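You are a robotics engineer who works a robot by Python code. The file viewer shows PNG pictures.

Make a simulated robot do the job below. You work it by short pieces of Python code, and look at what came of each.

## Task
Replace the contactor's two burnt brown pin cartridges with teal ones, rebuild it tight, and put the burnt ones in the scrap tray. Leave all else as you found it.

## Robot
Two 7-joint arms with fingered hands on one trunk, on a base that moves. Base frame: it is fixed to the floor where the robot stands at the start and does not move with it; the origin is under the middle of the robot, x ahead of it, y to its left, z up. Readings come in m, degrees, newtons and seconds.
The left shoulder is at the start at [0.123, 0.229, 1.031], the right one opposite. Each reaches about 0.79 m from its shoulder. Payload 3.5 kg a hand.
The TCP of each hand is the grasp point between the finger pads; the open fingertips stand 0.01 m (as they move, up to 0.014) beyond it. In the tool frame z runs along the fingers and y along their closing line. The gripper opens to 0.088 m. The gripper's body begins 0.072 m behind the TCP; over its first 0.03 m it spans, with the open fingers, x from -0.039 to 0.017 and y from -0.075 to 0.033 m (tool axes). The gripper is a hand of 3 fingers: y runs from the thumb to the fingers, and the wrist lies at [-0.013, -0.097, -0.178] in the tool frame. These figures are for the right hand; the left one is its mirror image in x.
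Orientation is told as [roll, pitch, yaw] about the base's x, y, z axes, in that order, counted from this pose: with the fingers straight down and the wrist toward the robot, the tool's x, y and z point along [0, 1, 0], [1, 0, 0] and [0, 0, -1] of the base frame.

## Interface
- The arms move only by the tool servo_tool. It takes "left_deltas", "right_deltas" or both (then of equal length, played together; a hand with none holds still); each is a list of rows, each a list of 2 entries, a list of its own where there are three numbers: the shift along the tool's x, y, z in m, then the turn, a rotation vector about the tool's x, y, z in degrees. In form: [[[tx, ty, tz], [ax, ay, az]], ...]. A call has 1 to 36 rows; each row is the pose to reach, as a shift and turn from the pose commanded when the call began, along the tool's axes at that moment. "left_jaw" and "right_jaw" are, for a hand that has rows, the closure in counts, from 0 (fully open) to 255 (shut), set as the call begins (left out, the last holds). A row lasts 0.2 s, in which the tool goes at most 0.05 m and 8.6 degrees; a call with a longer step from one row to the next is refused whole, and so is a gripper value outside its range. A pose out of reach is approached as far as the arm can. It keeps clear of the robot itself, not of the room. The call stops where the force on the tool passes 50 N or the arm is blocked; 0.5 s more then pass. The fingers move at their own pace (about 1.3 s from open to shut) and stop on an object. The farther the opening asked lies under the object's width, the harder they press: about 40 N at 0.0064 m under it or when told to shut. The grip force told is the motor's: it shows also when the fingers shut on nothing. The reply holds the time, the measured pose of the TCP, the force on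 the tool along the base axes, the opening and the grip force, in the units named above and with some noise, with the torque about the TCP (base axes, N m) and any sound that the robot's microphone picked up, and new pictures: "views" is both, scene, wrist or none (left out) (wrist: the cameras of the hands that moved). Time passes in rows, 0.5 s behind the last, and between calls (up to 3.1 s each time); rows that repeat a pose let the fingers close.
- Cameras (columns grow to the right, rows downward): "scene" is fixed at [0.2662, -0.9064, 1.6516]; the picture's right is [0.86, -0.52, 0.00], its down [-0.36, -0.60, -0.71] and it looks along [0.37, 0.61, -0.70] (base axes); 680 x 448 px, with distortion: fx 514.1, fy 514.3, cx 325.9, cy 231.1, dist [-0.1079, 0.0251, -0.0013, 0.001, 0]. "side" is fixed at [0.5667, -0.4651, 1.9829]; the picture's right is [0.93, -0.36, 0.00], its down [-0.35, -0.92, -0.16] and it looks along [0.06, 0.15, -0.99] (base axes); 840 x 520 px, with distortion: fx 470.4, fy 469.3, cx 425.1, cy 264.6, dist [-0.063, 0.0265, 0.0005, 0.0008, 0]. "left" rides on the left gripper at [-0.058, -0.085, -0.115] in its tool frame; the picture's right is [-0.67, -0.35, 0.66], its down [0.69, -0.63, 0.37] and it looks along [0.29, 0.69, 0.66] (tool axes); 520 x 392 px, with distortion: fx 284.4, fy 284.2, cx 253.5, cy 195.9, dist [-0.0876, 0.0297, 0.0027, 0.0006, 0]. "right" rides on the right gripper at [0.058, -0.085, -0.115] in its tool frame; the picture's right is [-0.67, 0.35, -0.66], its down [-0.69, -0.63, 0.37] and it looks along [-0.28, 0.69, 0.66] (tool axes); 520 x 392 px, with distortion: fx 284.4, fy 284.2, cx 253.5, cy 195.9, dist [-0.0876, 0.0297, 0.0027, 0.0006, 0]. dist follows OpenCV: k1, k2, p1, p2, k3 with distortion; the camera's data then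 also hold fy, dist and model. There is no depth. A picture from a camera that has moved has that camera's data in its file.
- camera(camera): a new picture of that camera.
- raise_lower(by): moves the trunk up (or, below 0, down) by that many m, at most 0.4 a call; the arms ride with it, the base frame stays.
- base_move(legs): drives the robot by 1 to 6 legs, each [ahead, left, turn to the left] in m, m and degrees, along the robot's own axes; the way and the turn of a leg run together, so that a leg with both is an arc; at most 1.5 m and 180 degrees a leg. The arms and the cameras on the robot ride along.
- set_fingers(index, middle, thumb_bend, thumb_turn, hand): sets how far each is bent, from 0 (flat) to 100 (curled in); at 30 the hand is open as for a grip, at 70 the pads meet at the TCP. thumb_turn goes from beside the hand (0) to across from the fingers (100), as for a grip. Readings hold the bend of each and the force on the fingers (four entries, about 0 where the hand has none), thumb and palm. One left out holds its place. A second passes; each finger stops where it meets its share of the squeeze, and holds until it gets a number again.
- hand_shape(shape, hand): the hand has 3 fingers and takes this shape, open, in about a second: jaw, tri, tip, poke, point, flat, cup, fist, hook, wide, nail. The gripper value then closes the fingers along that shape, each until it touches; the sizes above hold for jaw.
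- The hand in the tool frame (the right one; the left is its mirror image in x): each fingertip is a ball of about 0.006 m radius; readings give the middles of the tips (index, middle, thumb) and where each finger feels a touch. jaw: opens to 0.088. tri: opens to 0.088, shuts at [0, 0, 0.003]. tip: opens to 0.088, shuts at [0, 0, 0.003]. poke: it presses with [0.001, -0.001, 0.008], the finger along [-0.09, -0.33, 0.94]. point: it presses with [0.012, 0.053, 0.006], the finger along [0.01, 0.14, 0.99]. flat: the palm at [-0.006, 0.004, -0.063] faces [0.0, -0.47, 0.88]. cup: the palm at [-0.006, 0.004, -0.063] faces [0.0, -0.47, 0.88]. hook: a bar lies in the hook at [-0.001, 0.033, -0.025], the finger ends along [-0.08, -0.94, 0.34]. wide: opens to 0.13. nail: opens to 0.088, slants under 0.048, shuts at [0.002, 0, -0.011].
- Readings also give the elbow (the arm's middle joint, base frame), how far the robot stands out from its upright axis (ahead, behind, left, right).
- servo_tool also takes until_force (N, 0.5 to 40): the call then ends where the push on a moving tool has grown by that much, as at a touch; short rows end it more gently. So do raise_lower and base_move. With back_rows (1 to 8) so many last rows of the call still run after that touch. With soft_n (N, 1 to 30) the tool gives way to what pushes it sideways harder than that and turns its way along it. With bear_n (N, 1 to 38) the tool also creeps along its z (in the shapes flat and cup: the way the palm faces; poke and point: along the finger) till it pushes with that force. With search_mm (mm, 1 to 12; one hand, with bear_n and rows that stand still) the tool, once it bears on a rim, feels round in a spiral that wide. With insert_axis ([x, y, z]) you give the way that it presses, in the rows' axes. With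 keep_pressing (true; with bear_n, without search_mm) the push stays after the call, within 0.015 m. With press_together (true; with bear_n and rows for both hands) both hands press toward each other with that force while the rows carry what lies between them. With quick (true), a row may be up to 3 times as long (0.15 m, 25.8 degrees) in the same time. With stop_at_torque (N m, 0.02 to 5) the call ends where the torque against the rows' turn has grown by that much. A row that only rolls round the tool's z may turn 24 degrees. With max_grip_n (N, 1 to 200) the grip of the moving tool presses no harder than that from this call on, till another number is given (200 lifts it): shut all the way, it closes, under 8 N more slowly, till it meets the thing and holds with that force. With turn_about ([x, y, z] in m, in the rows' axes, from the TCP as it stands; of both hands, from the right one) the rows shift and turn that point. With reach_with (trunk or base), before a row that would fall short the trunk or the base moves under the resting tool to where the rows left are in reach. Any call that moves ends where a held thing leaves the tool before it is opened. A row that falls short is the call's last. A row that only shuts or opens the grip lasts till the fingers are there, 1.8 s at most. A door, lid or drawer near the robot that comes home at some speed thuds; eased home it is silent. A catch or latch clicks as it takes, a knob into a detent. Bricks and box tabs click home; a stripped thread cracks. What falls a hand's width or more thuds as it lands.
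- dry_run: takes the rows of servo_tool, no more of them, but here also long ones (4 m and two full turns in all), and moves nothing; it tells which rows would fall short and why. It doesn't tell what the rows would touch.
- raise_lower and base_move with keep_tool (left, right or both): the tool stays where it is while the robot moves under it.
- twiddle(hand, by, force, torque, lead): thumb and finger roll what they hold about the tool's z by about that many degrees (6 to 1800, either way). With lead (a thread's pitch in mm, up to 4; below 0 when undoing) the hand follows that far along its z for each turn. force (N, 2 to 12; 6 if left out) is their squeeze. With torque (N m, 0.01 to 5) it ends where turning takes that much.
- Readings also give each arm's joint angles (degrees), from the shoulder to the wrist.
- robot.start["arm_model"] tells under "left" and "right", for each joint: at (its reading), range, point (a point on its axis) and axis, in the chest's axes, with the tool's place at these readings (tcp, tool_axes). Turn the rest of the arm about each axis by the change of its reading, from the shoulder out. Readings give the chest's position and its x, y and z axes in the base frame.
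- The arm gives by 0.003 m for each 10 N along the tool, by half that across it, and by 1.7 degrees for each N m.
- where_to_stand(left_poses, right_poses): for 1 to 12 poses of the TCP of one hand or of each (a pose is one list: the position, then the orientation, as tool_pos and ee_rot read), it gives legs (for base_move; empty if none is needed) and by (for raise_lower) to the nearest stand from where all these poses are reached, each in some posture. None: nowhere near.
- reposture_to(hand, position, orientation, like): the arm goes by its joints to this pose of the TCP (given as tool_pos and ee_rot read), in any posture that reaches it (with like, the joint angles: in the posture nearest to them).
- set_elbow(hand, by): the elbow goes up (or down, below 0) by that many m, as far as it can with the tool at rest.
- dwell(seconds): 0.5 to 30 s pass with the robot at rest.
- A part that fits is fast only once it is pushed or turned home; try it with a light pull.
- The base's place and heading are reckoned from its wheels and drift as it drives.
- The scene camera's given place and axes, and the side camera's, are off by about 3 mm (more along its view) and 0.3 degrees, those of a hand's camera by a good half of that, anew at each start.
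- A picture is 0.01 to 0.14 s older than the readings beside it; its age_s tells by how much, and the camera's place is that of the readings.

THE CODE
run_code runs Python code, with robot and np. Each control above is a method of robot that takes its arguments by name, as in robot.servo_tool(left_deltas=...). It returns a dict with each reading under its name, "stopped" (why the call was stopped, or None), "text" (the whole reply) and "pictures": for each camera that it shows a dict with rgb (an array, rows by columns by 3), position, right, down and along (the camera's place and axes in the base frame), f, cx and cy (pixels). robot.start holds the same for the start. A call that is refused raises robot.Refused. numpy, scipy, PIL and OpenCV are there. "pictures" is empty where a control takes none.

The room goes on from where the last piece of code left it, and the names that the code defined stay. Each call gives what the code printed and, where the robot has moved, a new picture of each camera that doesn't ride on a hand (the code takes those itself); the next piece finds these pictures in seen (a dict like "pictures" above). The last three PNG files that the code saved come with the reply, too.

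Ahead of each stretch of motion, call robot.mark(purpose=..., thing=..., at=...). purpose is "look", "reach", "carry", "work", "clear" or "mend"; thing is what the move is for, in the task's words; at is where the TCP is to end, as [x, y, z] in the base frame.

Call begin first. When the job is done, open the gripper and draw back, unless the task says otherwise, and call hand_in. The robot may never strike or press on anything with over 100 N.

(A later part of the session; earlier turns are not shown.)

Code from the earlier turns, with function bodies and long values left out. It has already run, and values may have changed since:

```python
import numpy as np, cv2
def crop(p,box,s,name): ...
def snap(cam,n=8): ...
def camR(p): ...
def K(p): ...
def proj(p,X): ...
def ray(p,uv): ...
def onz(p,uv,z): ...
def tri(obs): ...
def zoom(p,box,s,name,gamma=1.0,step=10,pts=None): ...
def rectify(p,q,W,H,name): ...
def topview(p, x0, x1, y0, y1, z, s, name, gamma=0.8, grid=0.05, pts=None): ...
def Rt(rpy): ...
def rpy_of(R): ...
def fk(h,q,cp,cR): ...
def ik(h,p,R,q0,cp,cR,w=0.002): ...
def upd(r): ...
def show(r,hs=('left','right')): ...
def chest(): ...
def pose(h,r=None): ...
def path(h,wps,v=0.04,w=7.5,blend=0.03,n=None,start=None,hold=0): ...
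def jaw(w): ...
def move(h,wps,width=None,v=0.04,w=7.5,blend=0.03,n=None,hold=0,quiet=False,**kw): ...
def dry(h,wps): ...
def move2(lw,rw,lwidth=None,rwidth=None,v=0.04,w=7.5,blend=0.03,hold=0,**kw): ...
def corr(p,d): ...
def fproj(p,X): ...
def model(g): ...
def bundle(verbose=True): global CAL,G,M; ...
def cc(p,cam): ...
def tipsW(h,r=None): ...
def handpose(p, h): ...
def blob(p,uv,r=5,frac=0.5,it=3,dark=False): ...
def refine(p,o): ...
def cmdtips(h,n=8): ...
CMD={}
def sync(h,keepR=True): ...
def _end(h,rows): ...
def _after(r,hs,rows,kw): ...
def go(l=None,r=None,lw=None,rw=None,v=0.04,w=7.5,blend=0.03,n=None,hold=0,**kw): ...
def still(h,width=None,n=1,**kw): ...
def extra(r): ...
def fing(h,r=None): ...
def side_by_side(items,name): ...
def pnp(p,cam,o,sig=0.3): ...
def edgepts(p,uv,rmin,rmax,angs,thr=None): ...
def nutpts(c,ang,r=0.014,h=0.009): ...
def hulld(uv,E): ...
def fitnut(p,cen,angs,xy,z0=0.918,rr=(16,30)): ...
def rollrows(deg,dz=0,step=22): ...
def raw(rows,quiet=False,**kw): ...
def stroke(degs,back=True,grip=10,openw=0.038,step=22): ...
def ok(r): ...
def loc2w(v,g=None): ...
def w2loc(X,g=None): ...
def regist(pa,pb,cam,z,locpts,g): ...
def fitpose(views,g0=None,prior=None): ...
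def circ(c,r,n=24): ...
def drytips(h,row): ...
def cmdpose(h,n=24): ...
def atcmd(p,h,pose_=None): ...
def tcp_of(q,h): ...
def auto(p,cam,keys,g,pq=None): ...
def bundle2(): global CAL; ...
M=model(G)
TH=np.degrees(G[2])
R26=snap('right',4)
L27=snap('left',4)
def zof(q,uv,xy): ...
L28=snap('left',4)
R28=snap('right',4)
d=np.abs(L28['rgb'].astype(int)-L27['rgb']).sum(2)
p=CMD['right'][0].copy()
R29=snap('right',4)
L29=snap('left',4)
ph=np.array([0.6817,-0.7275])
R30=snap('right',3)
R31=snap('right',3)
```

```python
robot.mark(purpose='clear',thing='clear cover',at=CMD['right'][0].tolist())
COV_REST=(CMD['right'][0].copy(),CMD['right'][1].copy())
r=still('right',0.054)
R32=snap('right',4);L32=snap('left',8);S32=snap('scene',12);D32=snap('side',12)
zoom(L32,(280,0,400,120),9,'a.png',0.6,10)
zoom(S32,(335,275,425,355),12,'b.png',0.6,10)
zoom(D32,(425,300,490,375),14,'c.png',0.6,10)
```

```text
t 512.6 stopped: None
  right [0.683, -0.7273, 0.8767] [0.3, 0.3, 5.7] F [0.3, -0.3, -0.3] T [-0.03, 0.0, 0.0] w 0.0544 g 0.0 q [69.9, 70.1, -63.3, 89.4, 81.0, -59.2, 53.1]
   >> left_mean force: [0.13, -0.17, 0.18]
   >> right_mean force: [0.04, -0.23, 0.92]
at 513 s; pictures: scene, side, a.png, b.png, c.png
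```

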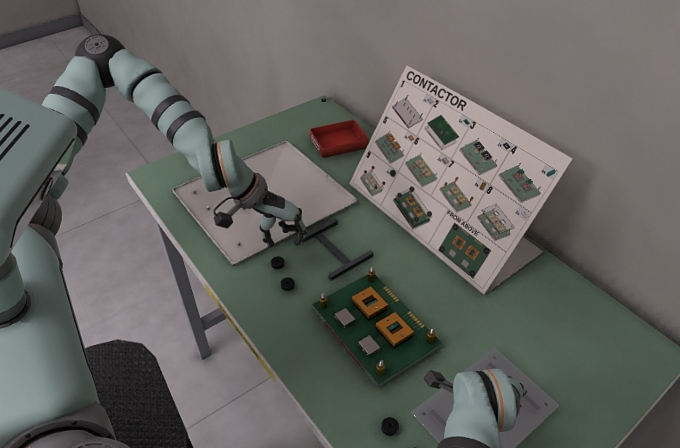

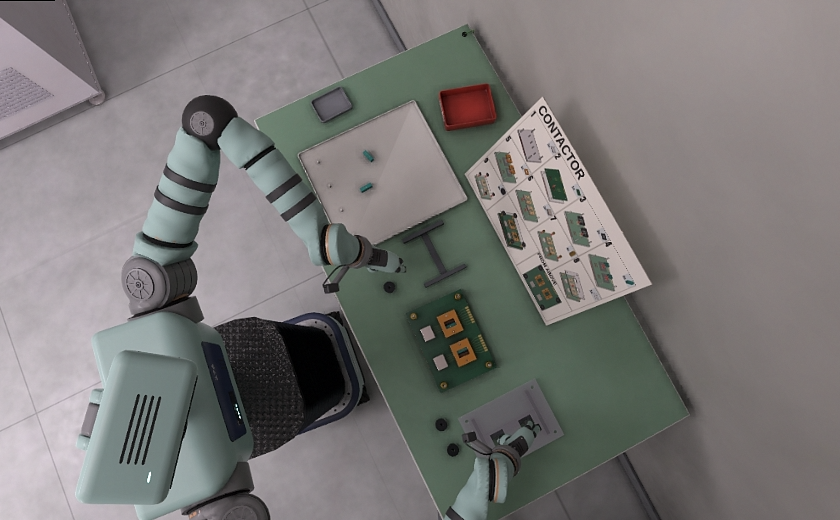

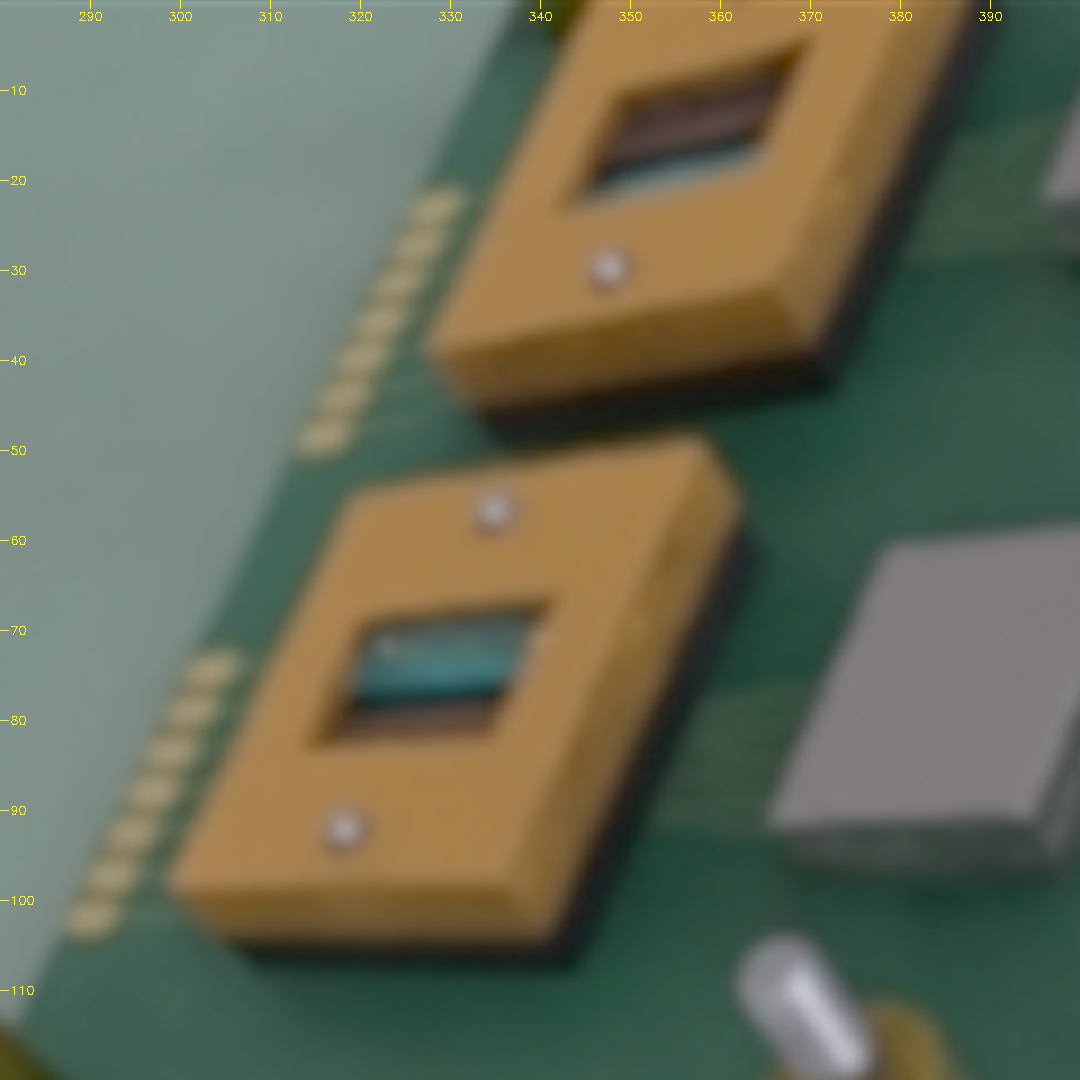

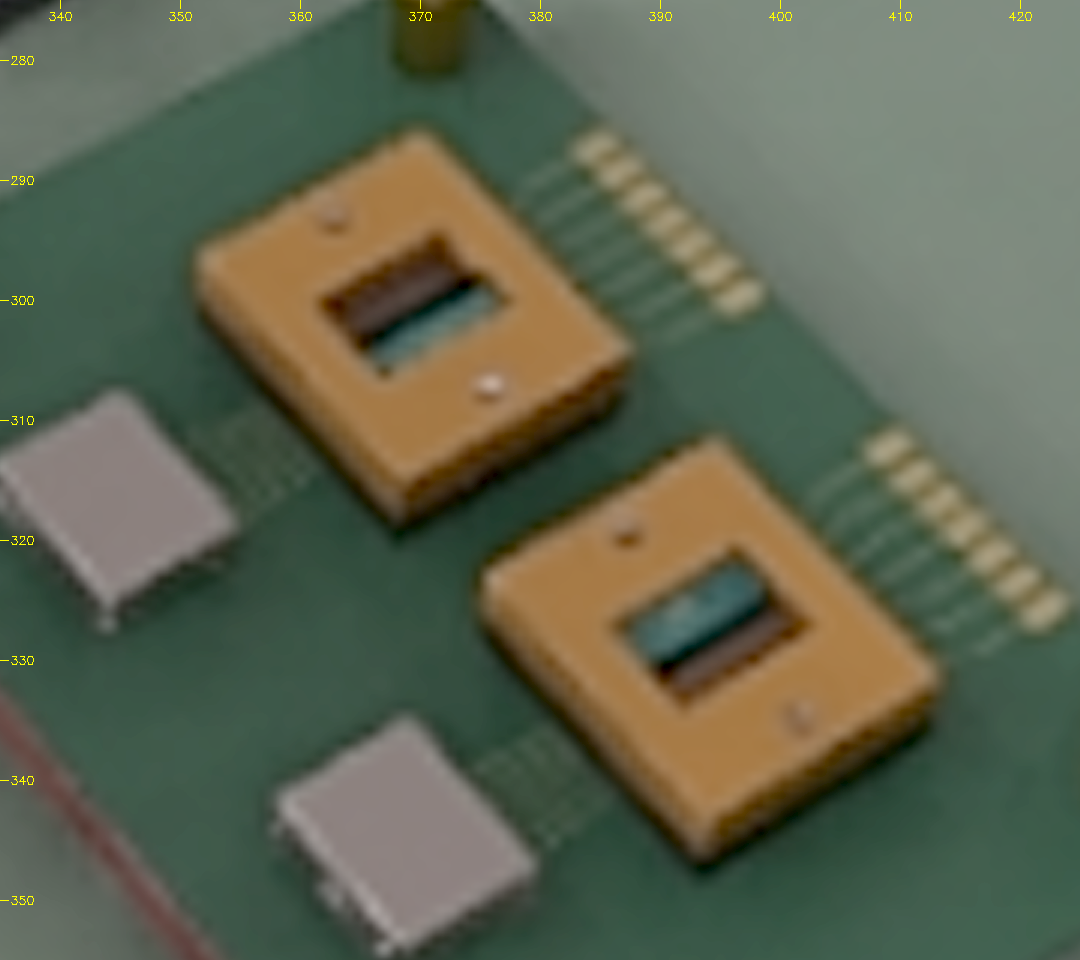

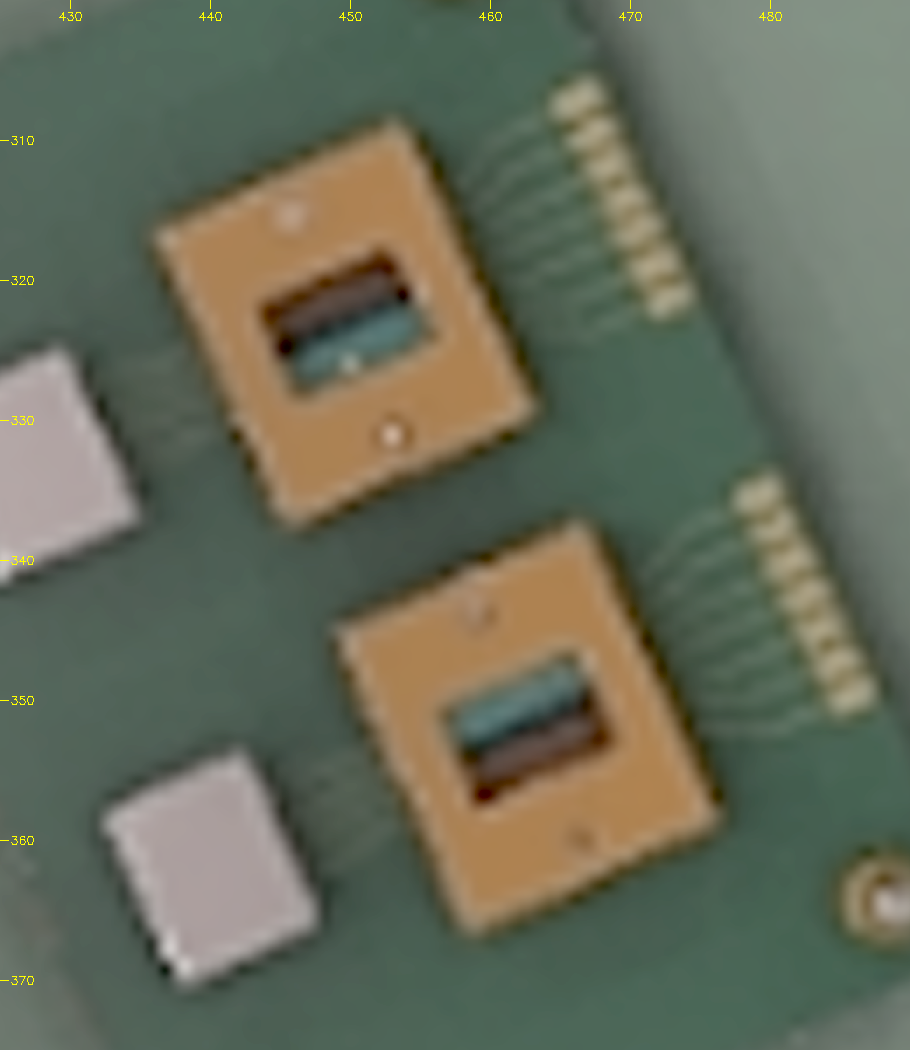

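```python
qL=pnp(atcmd(L32,'left'),'left',{'d1':(318.3,92),'d2':(334.8,56.6),'d3':(347.5,29.7),'A':(366.3,108.3),'brdA':(398.5,154.7)})
qS=cc(S32,'scene');qD=cc(D32,'side')
for k,(a,b,c_) in {'nl':((336.5,98),(351.3,296),(436,316.6)),'fl':((298.8,97.7),(370,285.5),(453.6,308.3)),'fr':((319,54.7),(387.7,304),(463.4,329.3)),'nr':((358,48.5),(368.5,315.3),(445.6,337.8)),
  'nl2':((365,31.5),(375.2,323),(448.8,345)),'fl2':((327.7,38.7),(394.6,311),(466.6,336.8)),
  'win nl':((334.3,81.3),(361,299.7),(443.2,321.7)),'win fl':((313.5,83),(371.5,294),(452.8,317.4)),'win fr':((320,68.7),(377.3,300),(456,324)),'win nr':((342,66),(366.8,306.3),(446.3,328.4)),
  'd1':((318.3,92),(362.8,293),(445.8,315.2)),'d2':((334.8,56.6),(375.7,307),(453,331))}.items():
    X,e=tri([(qL,a),(qS,b),(qD,c_)]);print(k,w2loc(X),e)
X=tri([(qL,(336.5,98)),(qS,(351.3,296)),(qD,(436,316.6))])[0]
print(zof(qL,(341,104.5),X[:2]),zof(qL,(344.5,107.5),X[:2]))
print(w2loc(onz(qL,(393.5,91),0.889)),w2loc(onz(qL,(365.5,91.5),0.889)),w2loc(onz(qL,(378.5,60),0.889)))
```

```text
pnp [ 0.0001  0.0003 -0.0003 -0.0013  0.0012  0.0017] 0.57
nl [-0.0088  0.0624  0.895 ] [array([-0.5, -0.2]), array([-0.3,  0.3]), array([ 0.1, -0. ])]
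fl [0.0356 0.0626 0.8958] [array([-0.7,  0.6]), array([-0.1,  0. ]), array([-0. ,  0.4])]
fr [0.0364 0.01   0.895 ] [array([-0.1,  0.1]), array([ 0., -0.]), array([-0. ,  0.1])]
nr [-0.0084  0.0095  0.895 ] [array([ 0.3, -0.4]), array([-0. ,  0.1]), array([ 0.1, -0.2])]
nl2 [-0.0082 -0.0094  0.8947] [array([0.9, 0.1]), array([-0.2, -0.4]), array([0.4, 0.1])]
fl2 [ 0.036  -0.0093  0.895 ] [array([-1. ,  0.5]), array([-0.4,  0.1]), array([0.1, 0.4])]
win nl [0.0012 0.045  0.8956] [array([-0.3, -0. ]), array([-0. ,  0.1]), array([-0., -0.])]
win fl [0.0256 0.045  0.8952] [array([-0.2, -0. ]), array([-0.1,  0.1]), array([ 0., -0.])]
win fr [0.0262 0.0281 0.8949] [array([-0.1, -0. ]), array([-0.1,  0. ]), array([0., 0.])]
win nr [0.0014 0.0277 0.8946] [array([-0.4,  0.2]), array([-0.1,  0. ]), array([0. , 0.2])]
d1 [0.0133 0.0561 0.8958] [array([ 0.2, -0.1]), array([-0.2, -0. ]), array([ 0.2, -0. ])]
d2 [0.0132 0.0164 0.8961] [array([ 0.1, -0.1]), array([-0.1,  0. ]), array([ 0.1, -0.1])]
(np.float64(0.8851), array([0.0001, 0.0001])) (np.float64(0.8795), array([-0.0003, -0.0005]))
[-0.0547  0.0525  0.889 ] [-0.0304  0.0523  0.889 ] [-0.0296  0.0203  0.889 ]
at 513 s; pictures: none, as the robot has not moved
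```

```python
RC={1:np.array([0.0137,0.036]),2:np.array([0.0137,-0.036])}
p2=loc2w([*RC[2],0.8935])
robot.mark(purpose='reach',thing='right orange retainer',at=p2.tolist())
p=CMD['right'][0].copy()
r=go(r=[(p+[0,0,0.05],None),([0.66,-0.62,0.95],[0,0,TH]),([*p2[:2],0.945],[0,0,TH]),([*p2[:2],0.915],[0,0,TH])],v=0.035,blend=0.025);fing('right')
R33=snap('right',4)
zoom(R33,(30,60,330,360),4,'a.png',0.6,20,proj(cc(atcmd(R33,'right'),'right'),list(M.values())))
```

```text
t 515.8 stopped: None
  right [0.6398, -0.5208, 0.9152] [0.1, 0.1, 3.2] F [-0.6, 0.5, -0.1] T [-0.01, -0.01, 0.0] w 0.0541 g 0.1 q [84.5, 51.1, -69.5, 102.7, 77.2, -88.0, 96.8]
   cmd {'right': array([ 0.6394, -0.5197,  0.915 ])}
   right tips [[0.0058, 0.0338, 0.004], [-0.0091, 0.0328, 0.0039], [-0.0005, -0.033, 0.0031]] ff [0.0, 0.0, 0.1, 0.0, 0.0, 0.0] bend [45.0, 46.0, 46.0, 100.0]
at 516 s; pictures: scene, side, a.png
```

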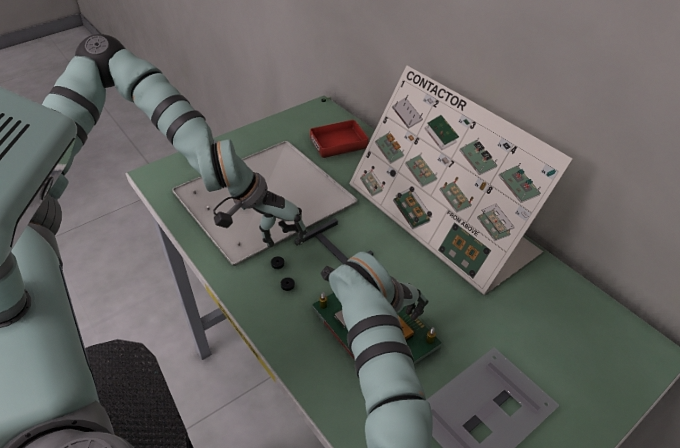

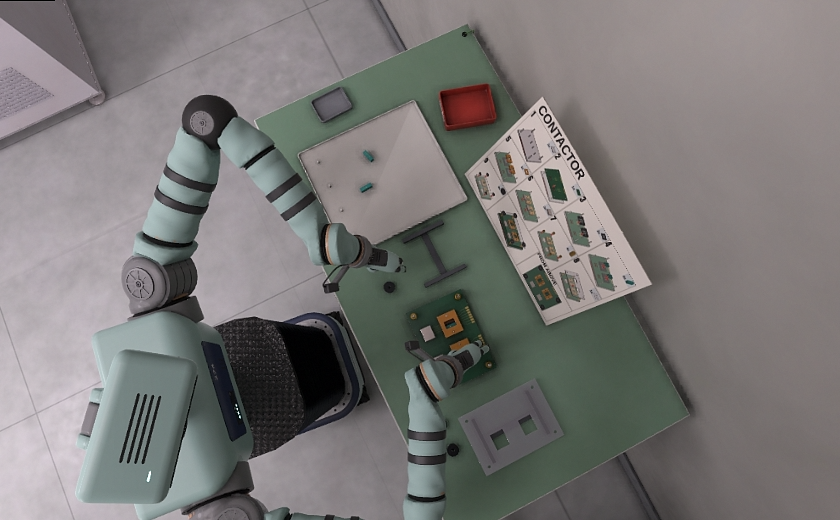

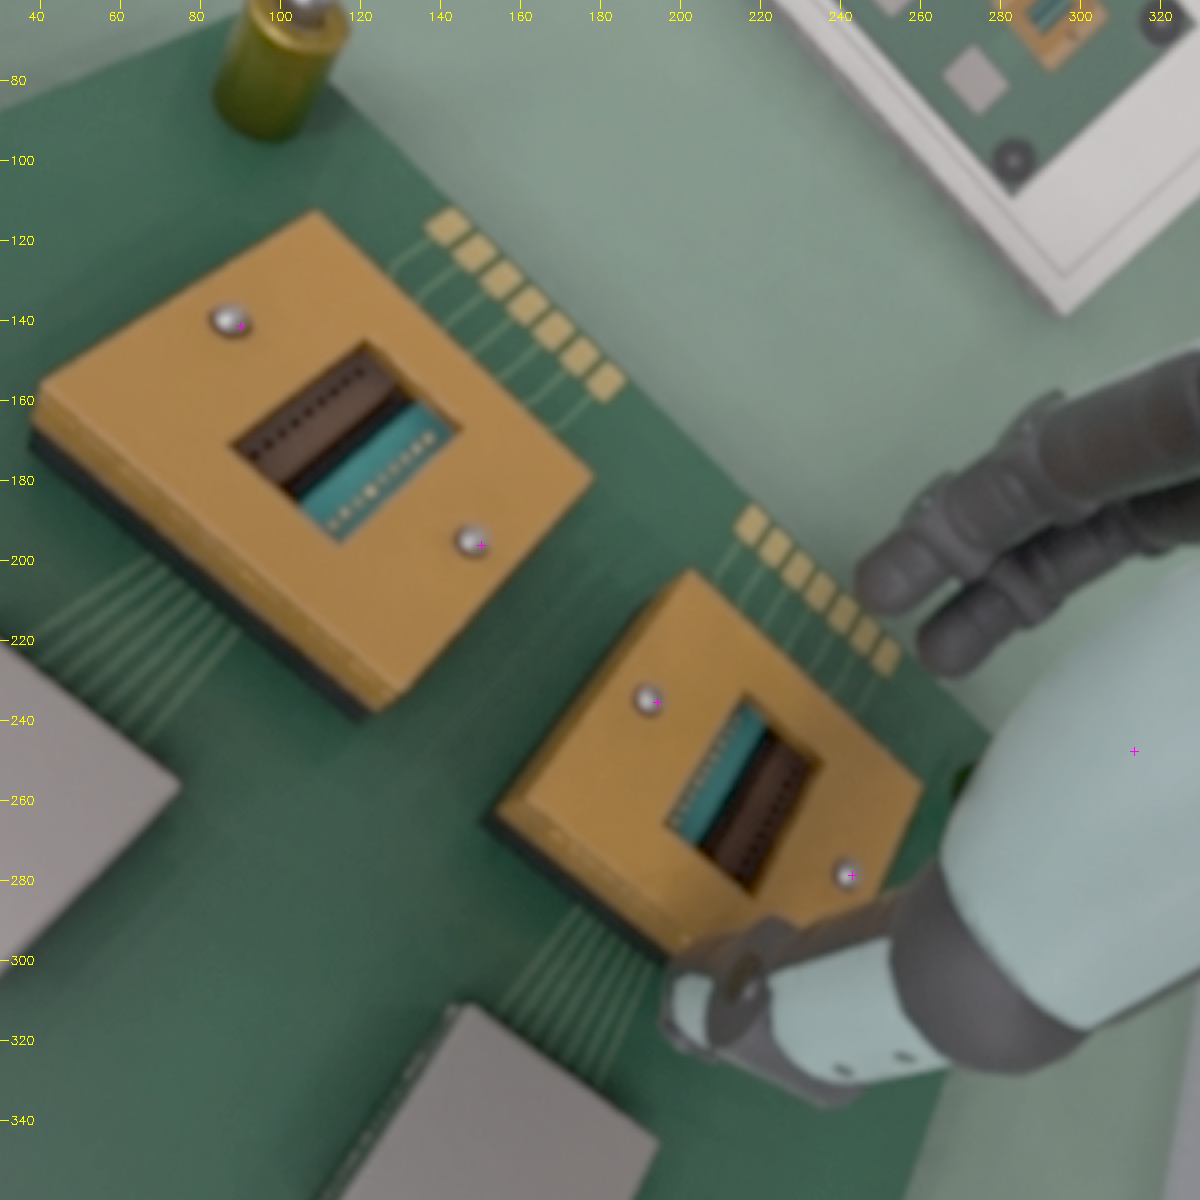

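```python
def locate(h,p,o):
    q=pnp(atcmd(p,h),h,o);a,b=tcp_of(q,h);e=a-CMD[h][0];print('true-cmd',e,rpy_of(b).round(2));return q,e,b
q,e,b=locate('right',R33,{'d1':(87.6,140),'d2':(148,195.3),'d3':(192,235),'d4':(241.7,278.5)})
r=go(r=[(p2-e*[1,1,0.5],[0,0,TH])],v=0.008)
r=still('right',0,max_grip_n=15);fing('right')
RET_GRIP={2:(CMD['right'][0].copy(),CMD['right'][1].copy())}
R34=snap('right',4)
robot.mark(purpose='work',thing='right orange retainer',at=(p2+[0,0,0.02]).tolist())
p=CMD['right'][0].copy()
r=go(r=[(p+[0,0,0.016],None)],v=0.0025,until_force=7);fing('right')
R35=snap('right',4);L35=snap('left',4)
side_by_side([(R34,(60,100,330,330),3,0.6,20),(R35,(60,100,330,330),3,0.6,20)],'a.png')
zoom(L35,(260,0,440,170),5,'b.png',0.6,20)
```

```text
pnp [ 0.0008  0.0005  0.0008  0.0003  0.0007 -0.001 ] 0.28
true-cmd [ 0.0007 -0.0011 -0.0001] [-0.06 -0.02  3.09]
t 517.1 stopped: None
  right [0.6395, -0.5198, 0.894] [0.1, 0.1, 3.2] F [-0.4, -0.1, 0.5] T [-0.01, 0.0, -0.03] w 0.0541 g 0.0 q [83.1, 50.2, -71.5, 102.2, 73.9, -85.6, 97.4]
   cmd {'right': array([ 0.6387, -0.5186,  0.8936])}
t 518.4 stopped: None
  right [0.6398, -0.5197, 0.8938] [0.1, 0.1, 3.2] F [0.5, 0.4, -0.4] T [0.02, -0.02, -0.05] w 0.0388 g 15.1 q [83.1, 50.2, -71.5, 102.2, 73.9, -85.6, 97.4]
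   >> left_mean force: [-0.1, 0.08, -0.11]
   >> right_mean force: [0.63, 0.1, -0.1]
   >> right_touch: [[0.0051, 0.0223, 0.0027], [-0.0085, 0.022, 0.0034], [0.0001, -0.0224, 0.0015]]
   right tips [[0.0054, 0.0245, 0.0033], [-0.0086, 0.0258, 0.0028], [0.0011, -0.0255, 0.0022]] ff [8.7, 5.2, 0.0, 0.0, 12.3, 0.0] bend [52.0, 52.0, 52.0, 100.0]
t 520.5 stopped: None
  right [0.6386, -0.5193, 0.9097] [0.1, 0.1, 3.2] F [-0.2, -0.4, -1.0] T [0.0, 0.0, 0.03] w 0.0373 g 15.0 q [84.7, 50.9, -70.8, 102.9, 76.5, -87.1, 97.5]
   >> right_touch: [[0.0053, 0.0224, 0.0032], [-0.0094, 0.0222, 0.0033], [-0.0001, -0.022, 0.0036]]
   cmd {'right': array([ 0.6387, -0.5187,  0.9103])}
   right tips [[0.0054, 0.0245, 0.0033], [-0.0098, 0.0251, 0.0038], [0.0001, -0.026, 0.0035]] ff [9.3, 5.3, 0.0, 0.0, 14.3, 0.0] bend [53.0, 52.0, 54.0, 100.0]
at 521 s; pictures: scene, side, a.png, b.png
```

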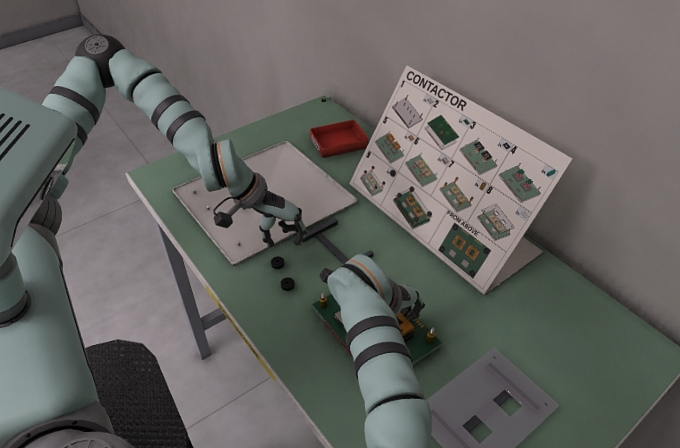

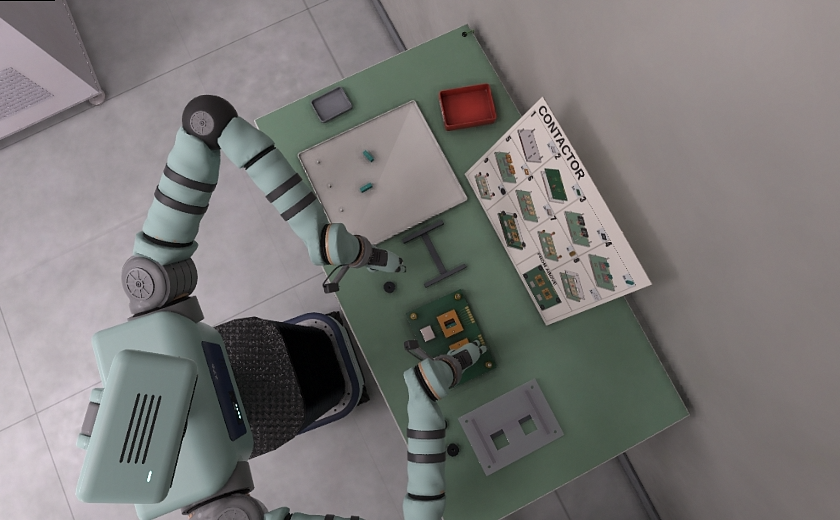

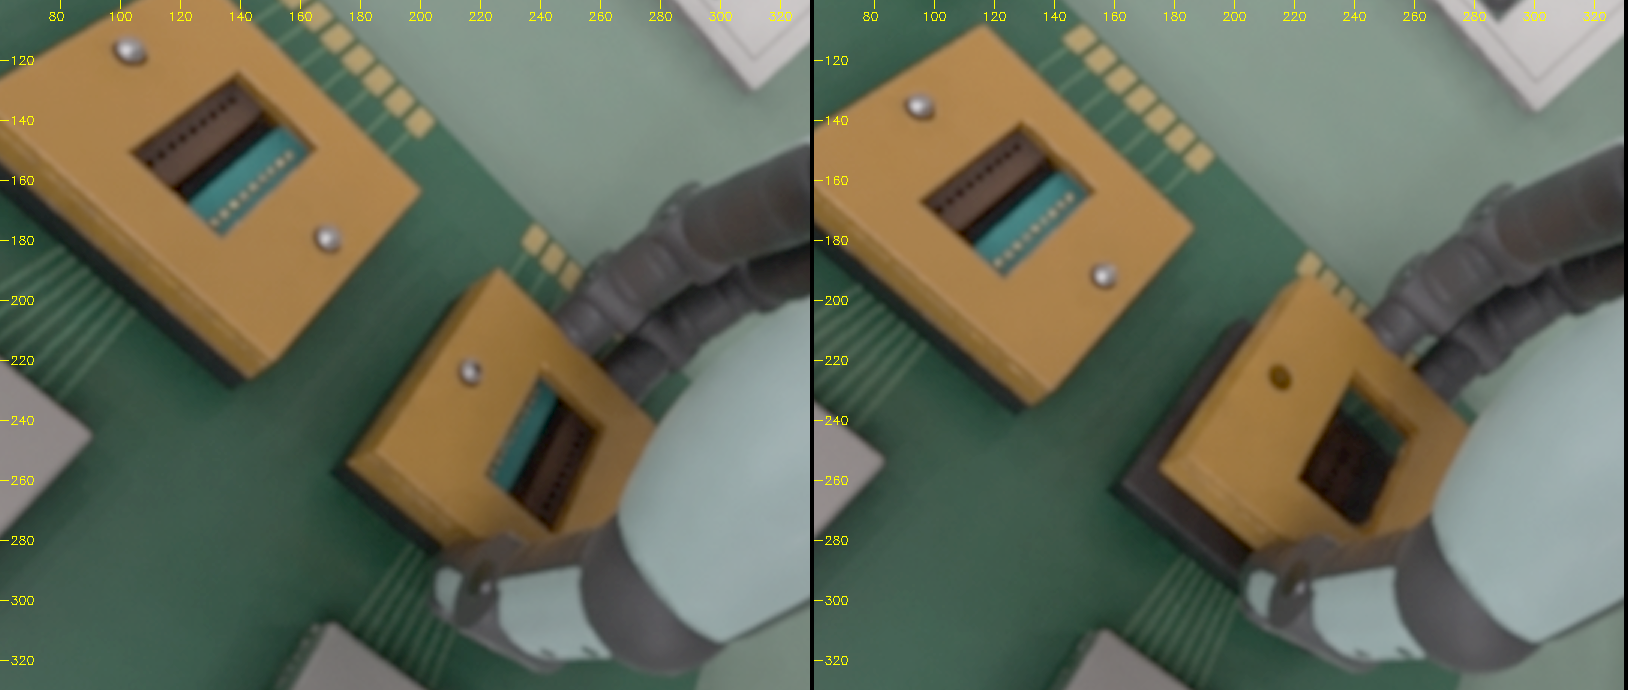

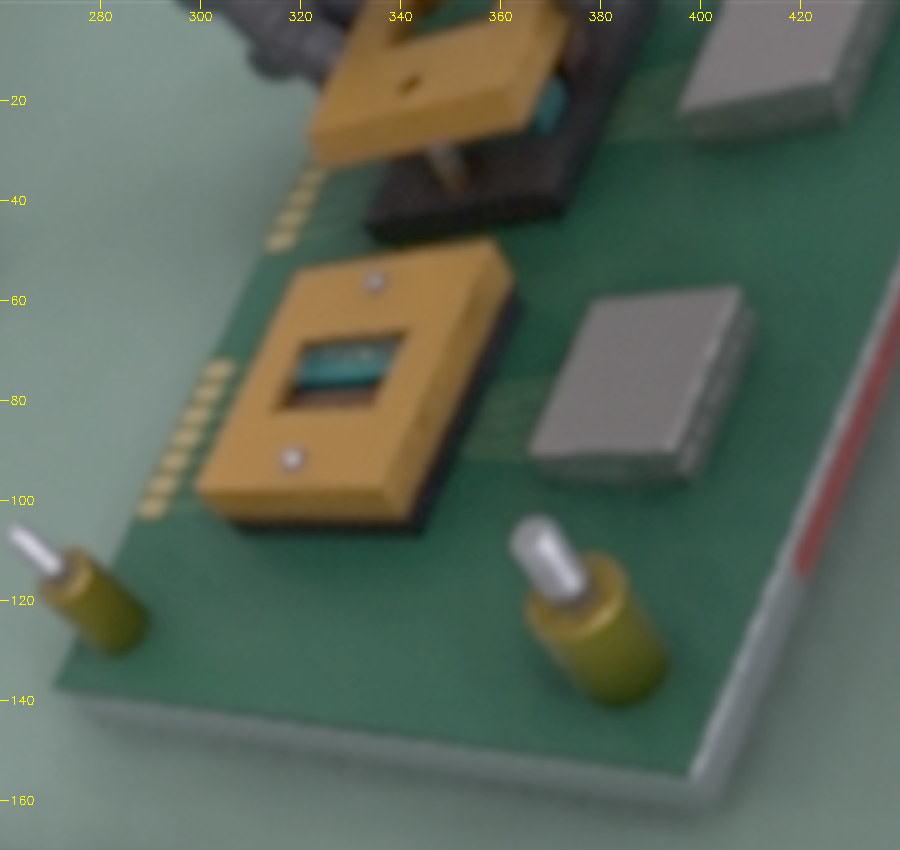

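```python
WAIT=(np.array([0.665,-0.685,0.93]),[0,0,75])
pb=loc2w([0.0137,-0.042,0.945])
robot.mark(purpose='carry',thing='right orange retainer',at=WAIT[0].tolist())
p=CMD['right'][0].copy()
r=go(r=[(p+[0,0,0.035],None),([0.655,-0.64,0.947],[0,0,45]),WAIT],v=0.03,blend=0.025);fing('right')
R36=snap('right',6);L36=snap('left',6);S36=snap('scene',10);D36=snap('side',10)
zoom(R36,(100,30,330,330),4,'a.png',0.6,20,proj(cc(atcmd(R36,'right'),'right'),list(M.values())))
zoom(L36,(310,0,410,60),10,'b.png',0.5,10)
side_by_side([(S36,(368,303,420,355),11,0.5),(D36,(440,330,485,375),12,0.5)],'c.png')
```

```text
t 524.1 stopped: None
  right [0.6663, -0.6848, 0.9296] [0.3, -0.3, 75.0] F [-0.7, 0.1, 0.2] T [-0.01, -0.01, 0.0] w 0.0377 g 14.7 q [72.5, 59.7, -48.2, 66.5, 136.5, -90.0, -31.9]
   >> right_touch: [[0.0054, 0.021, 0.0037], [-0.0094, 0.021, 0.0031], [-0.0001, -0.0231, 0.002]]
   cmd {'right': array([ 0.665, -0.685,  0.93 ])}
   right tips [[0.0054, 0.0245, 0.0033], [-0.0098, 0.0251, 0.0038], [0.0001, -0.026, 0.0035]] ff [9.1, 5.1, 0.0, 0.0, 14.2, 0.1] bend [53.0, 53.0, 54.0, 100.0]
at 524 s; pictures: scene, side, a.png, b.png, c.png
```

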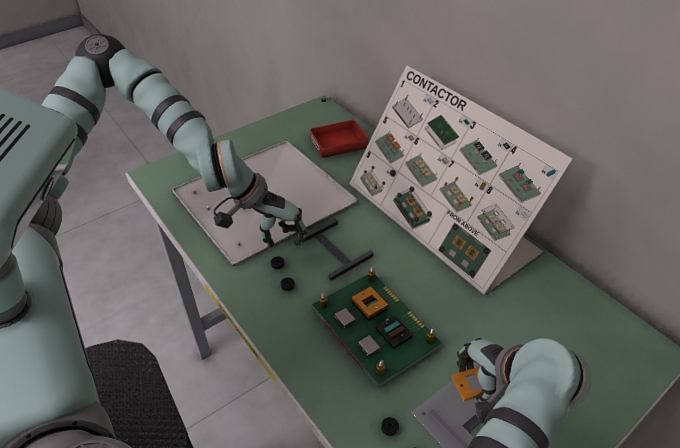

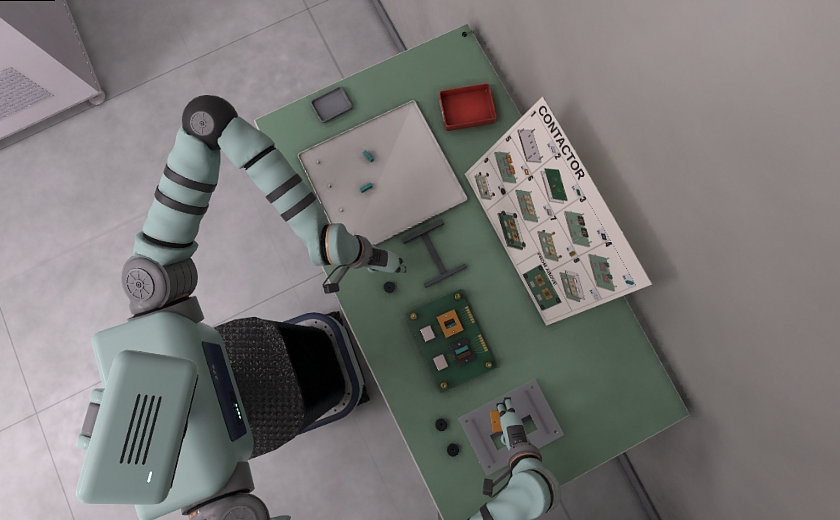

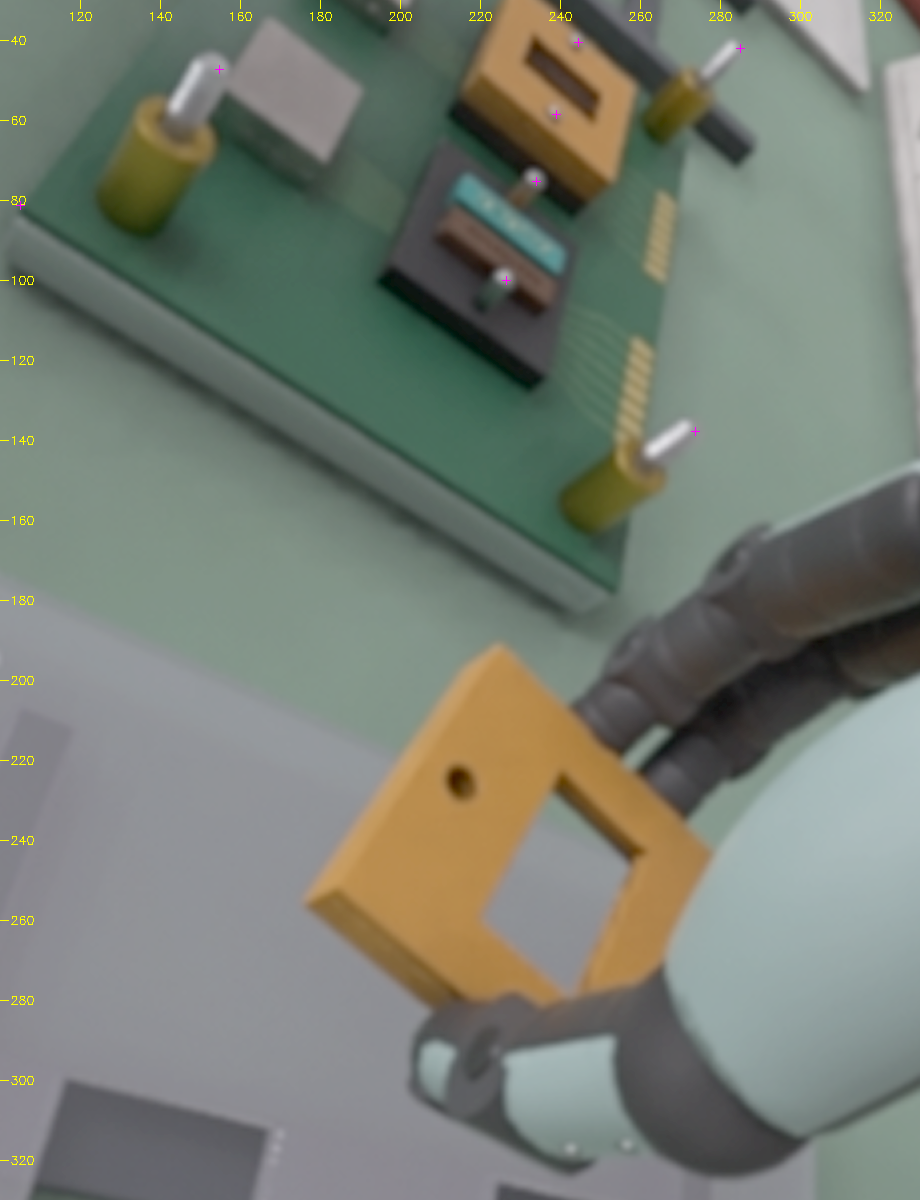

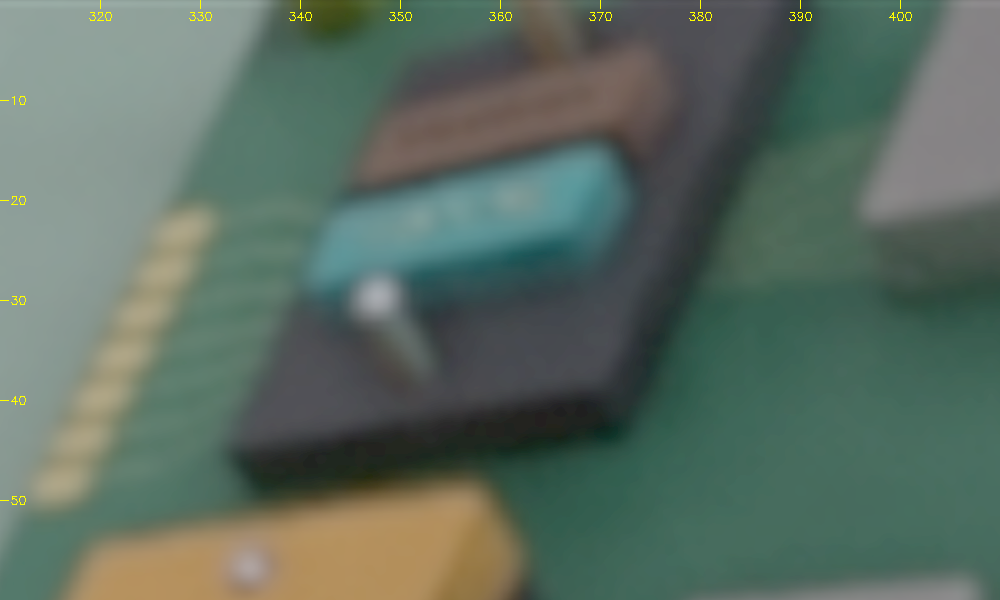

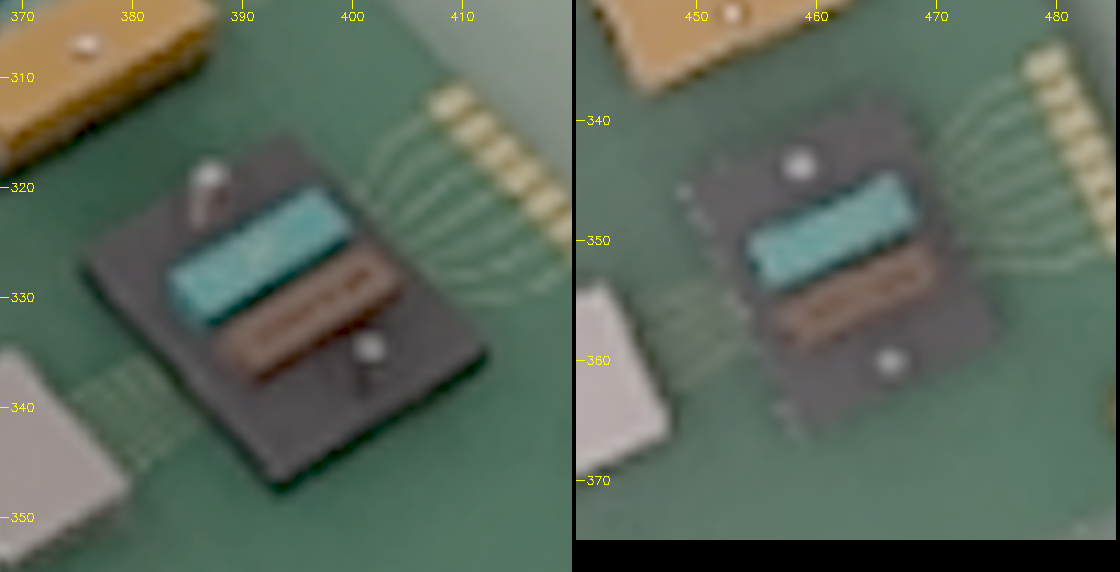

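```python
robot.mark(purpose='reach',thing='burnt brown cartridge (right socket)',at=loc2w([0.0137,-0.042,0.89]).tolist())
pb=loc2w([0.0137,-0.042,0.92])
r=go(l=[([0.62,-0.46,0.955],[0,0,-3]),(pb+[0,0,0.02],[0,0,TH]),(pb,[0,0,TH])],lw=0.042,v=0.035,blend=0.025);fing('left')
R37=snap('right',6);L37=snap('left',6)
zoom(L37,(220,170,400,330),6,'a.png',0.5,10,proj(cc(atcmd(L37,'left'),'left'),list(M.values())))
zoom(R37,(180,20,290,135),9,'b.png',0.5,10)
```

```text
t 527.1 stopped: None
  left [0.6387, -0.524, 0.9187] [-0.1, 0.1, 3.0] F [-0.5, 0.3, 0.5] T [0.01, -0.02, 0.01] w 0.041 g 0.0 q [118.3, 13.8, -104.5, 70.2, 97.5, -73.0, 113.7]
   >> right_touch: [[0.0054, 0.0211, 0.0031], [-0.0097, 0.0218, 0.0036], [-0.0003, -0.0232, 0.0025]]
   cmd {'left': array([ 0.6397, -0.5257,  0.92  ])}
   left tips [[0.0006, 0.0262, 0.0043], [0.0082, -0.0037, -0.0402], [-0.0008, -0.0286, 0.0029]] ff [0.1, 0.0, 0.0, 0.0, 0.0, 0.1] bend [50.0, 93.0, 51.0, 100.0]
at 527 s; pictures: scene, side, a.png, b.png
```

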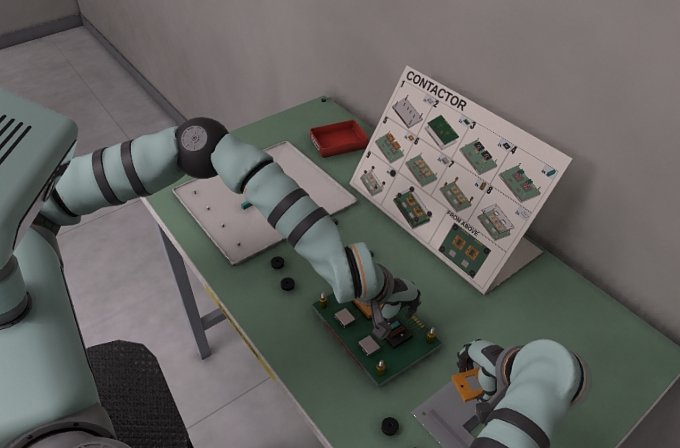

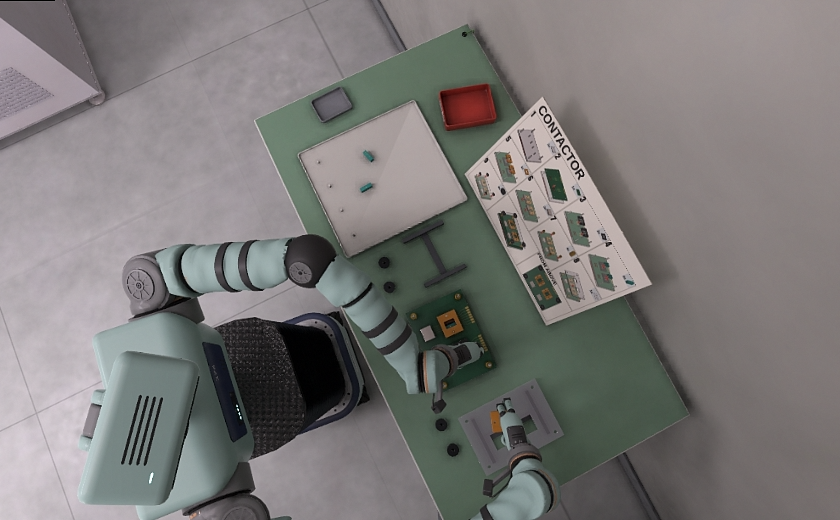

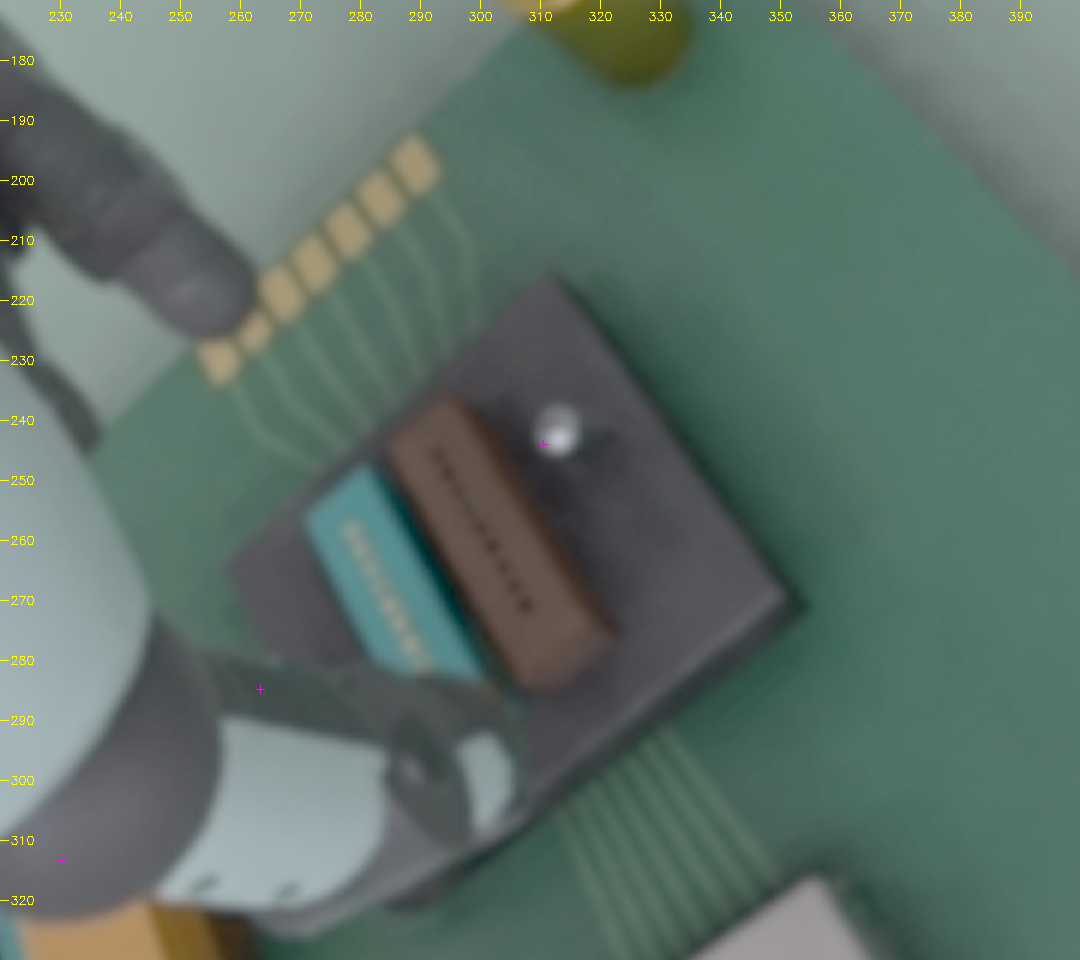

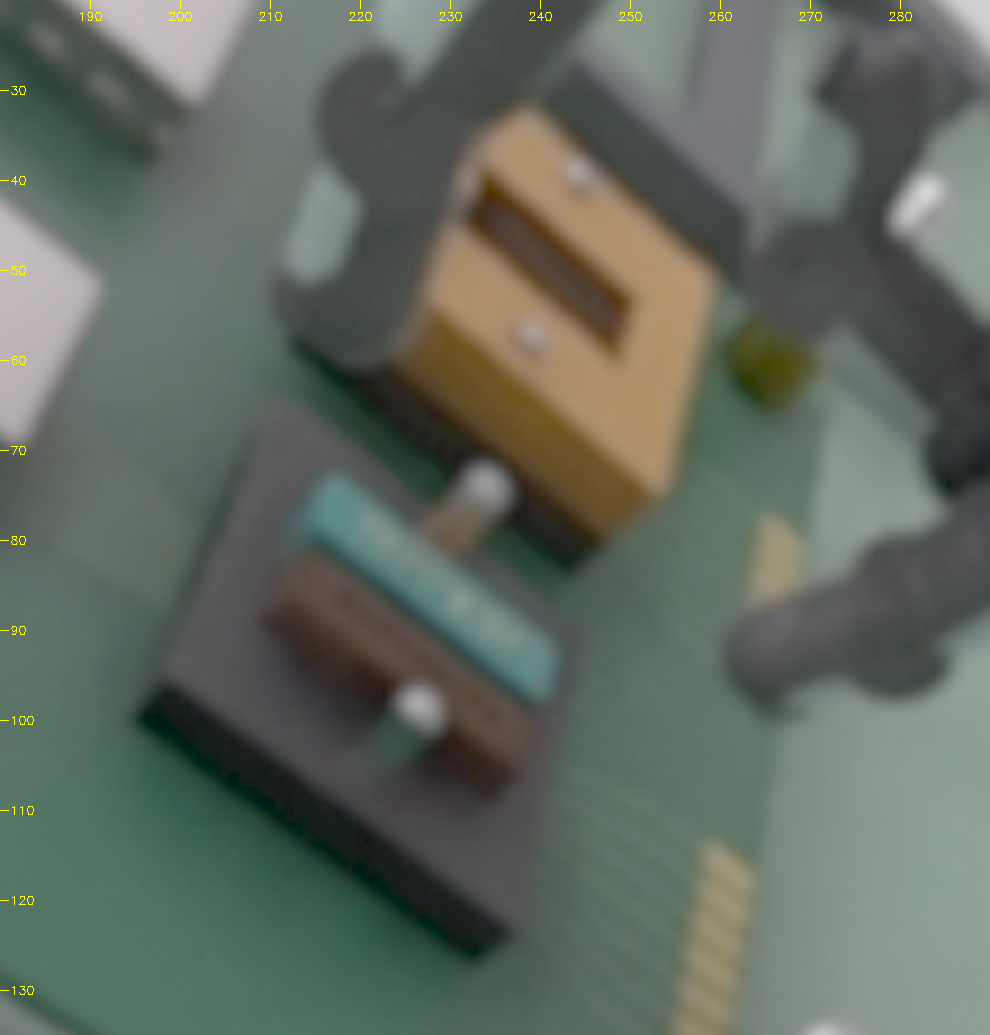

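```python
def goldmap(p):
    a=p['rgb'].astype(float);return a[...,0]-0.5*a[...,2]
def blobg(p,uv,r,it=4):
    g=goldmap(p);u,v=uv
    for _ in range(it):
        yy,xx=np.mgrid[int(v-r-1):int(v+r+2),int(u-r-1):int(u+r+2)]
        m=((xx-u)**2+(yy-v)**2<=r*r);a=g[yy[m],xx[m]];lo=a.min();hi=a.max();w=np.clip((a-lo)/(hi-lo)-0.5,0,0.3)
        u=(w*xx[m]).sum()/w.sum();v=(w*yy[m]).sum()/w.sum()
    return (round(u,2),round(v,2))
q33=pnp(atcmd(R33,'right',(np.array([0.6394,-0.5197,0.915]),Rt([0,0,TH]))),'right',{'d1':(87.6,140),'d2':(148,195.3),'d3':(192,235),'d4':(241.7,278.5)})
for uv in [(142,116.5),(149,123.3),(156,130),(162.3,136.2),(168.5,142.7),(175,149.3),(181.3,155.5),(218,191),(223.7,196.8),(229.3,202.3),(235,207.7),(240.7,213.3),(246,219),(251.3,224.3)]:
    print(w2loc(onz(q33,uv,0.8765)))
zoom(L37,(180,60,520,392),3,'a.png',0.6,20,proj(cc(atcmd(L37,'left'),'left'),list(M.values())))
```

```text
pnp [ 0.0008  0.0005  0.0008  0.0003  0.0007 -0.001 ] 0.28
[0.0674 0.0542 0.8765]
[0.0674 0.048  0.8765]
[0.0676 0.0417 0.8765]
[0.0676 0.0359 0.8765]
[0.0673 0.03   0.8765]
[0.0672 0.0238 0.8765]
[0.0672 0.0178 0.8765]
[ 0.0676 -0.0186  0.8765]
[ 0.0674 -0.0247  0.8765]
[ 0.0674 -0.0307  0.8765]
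[ 0.0676 -0.0367  0.8765]
[ 0.0675 -0.043   0.8765]
[ 0.0672 -0.0491  0.8765]
[ 0.0671 -0.0552  0.8765]
at 527 s; pictures: a.png
```

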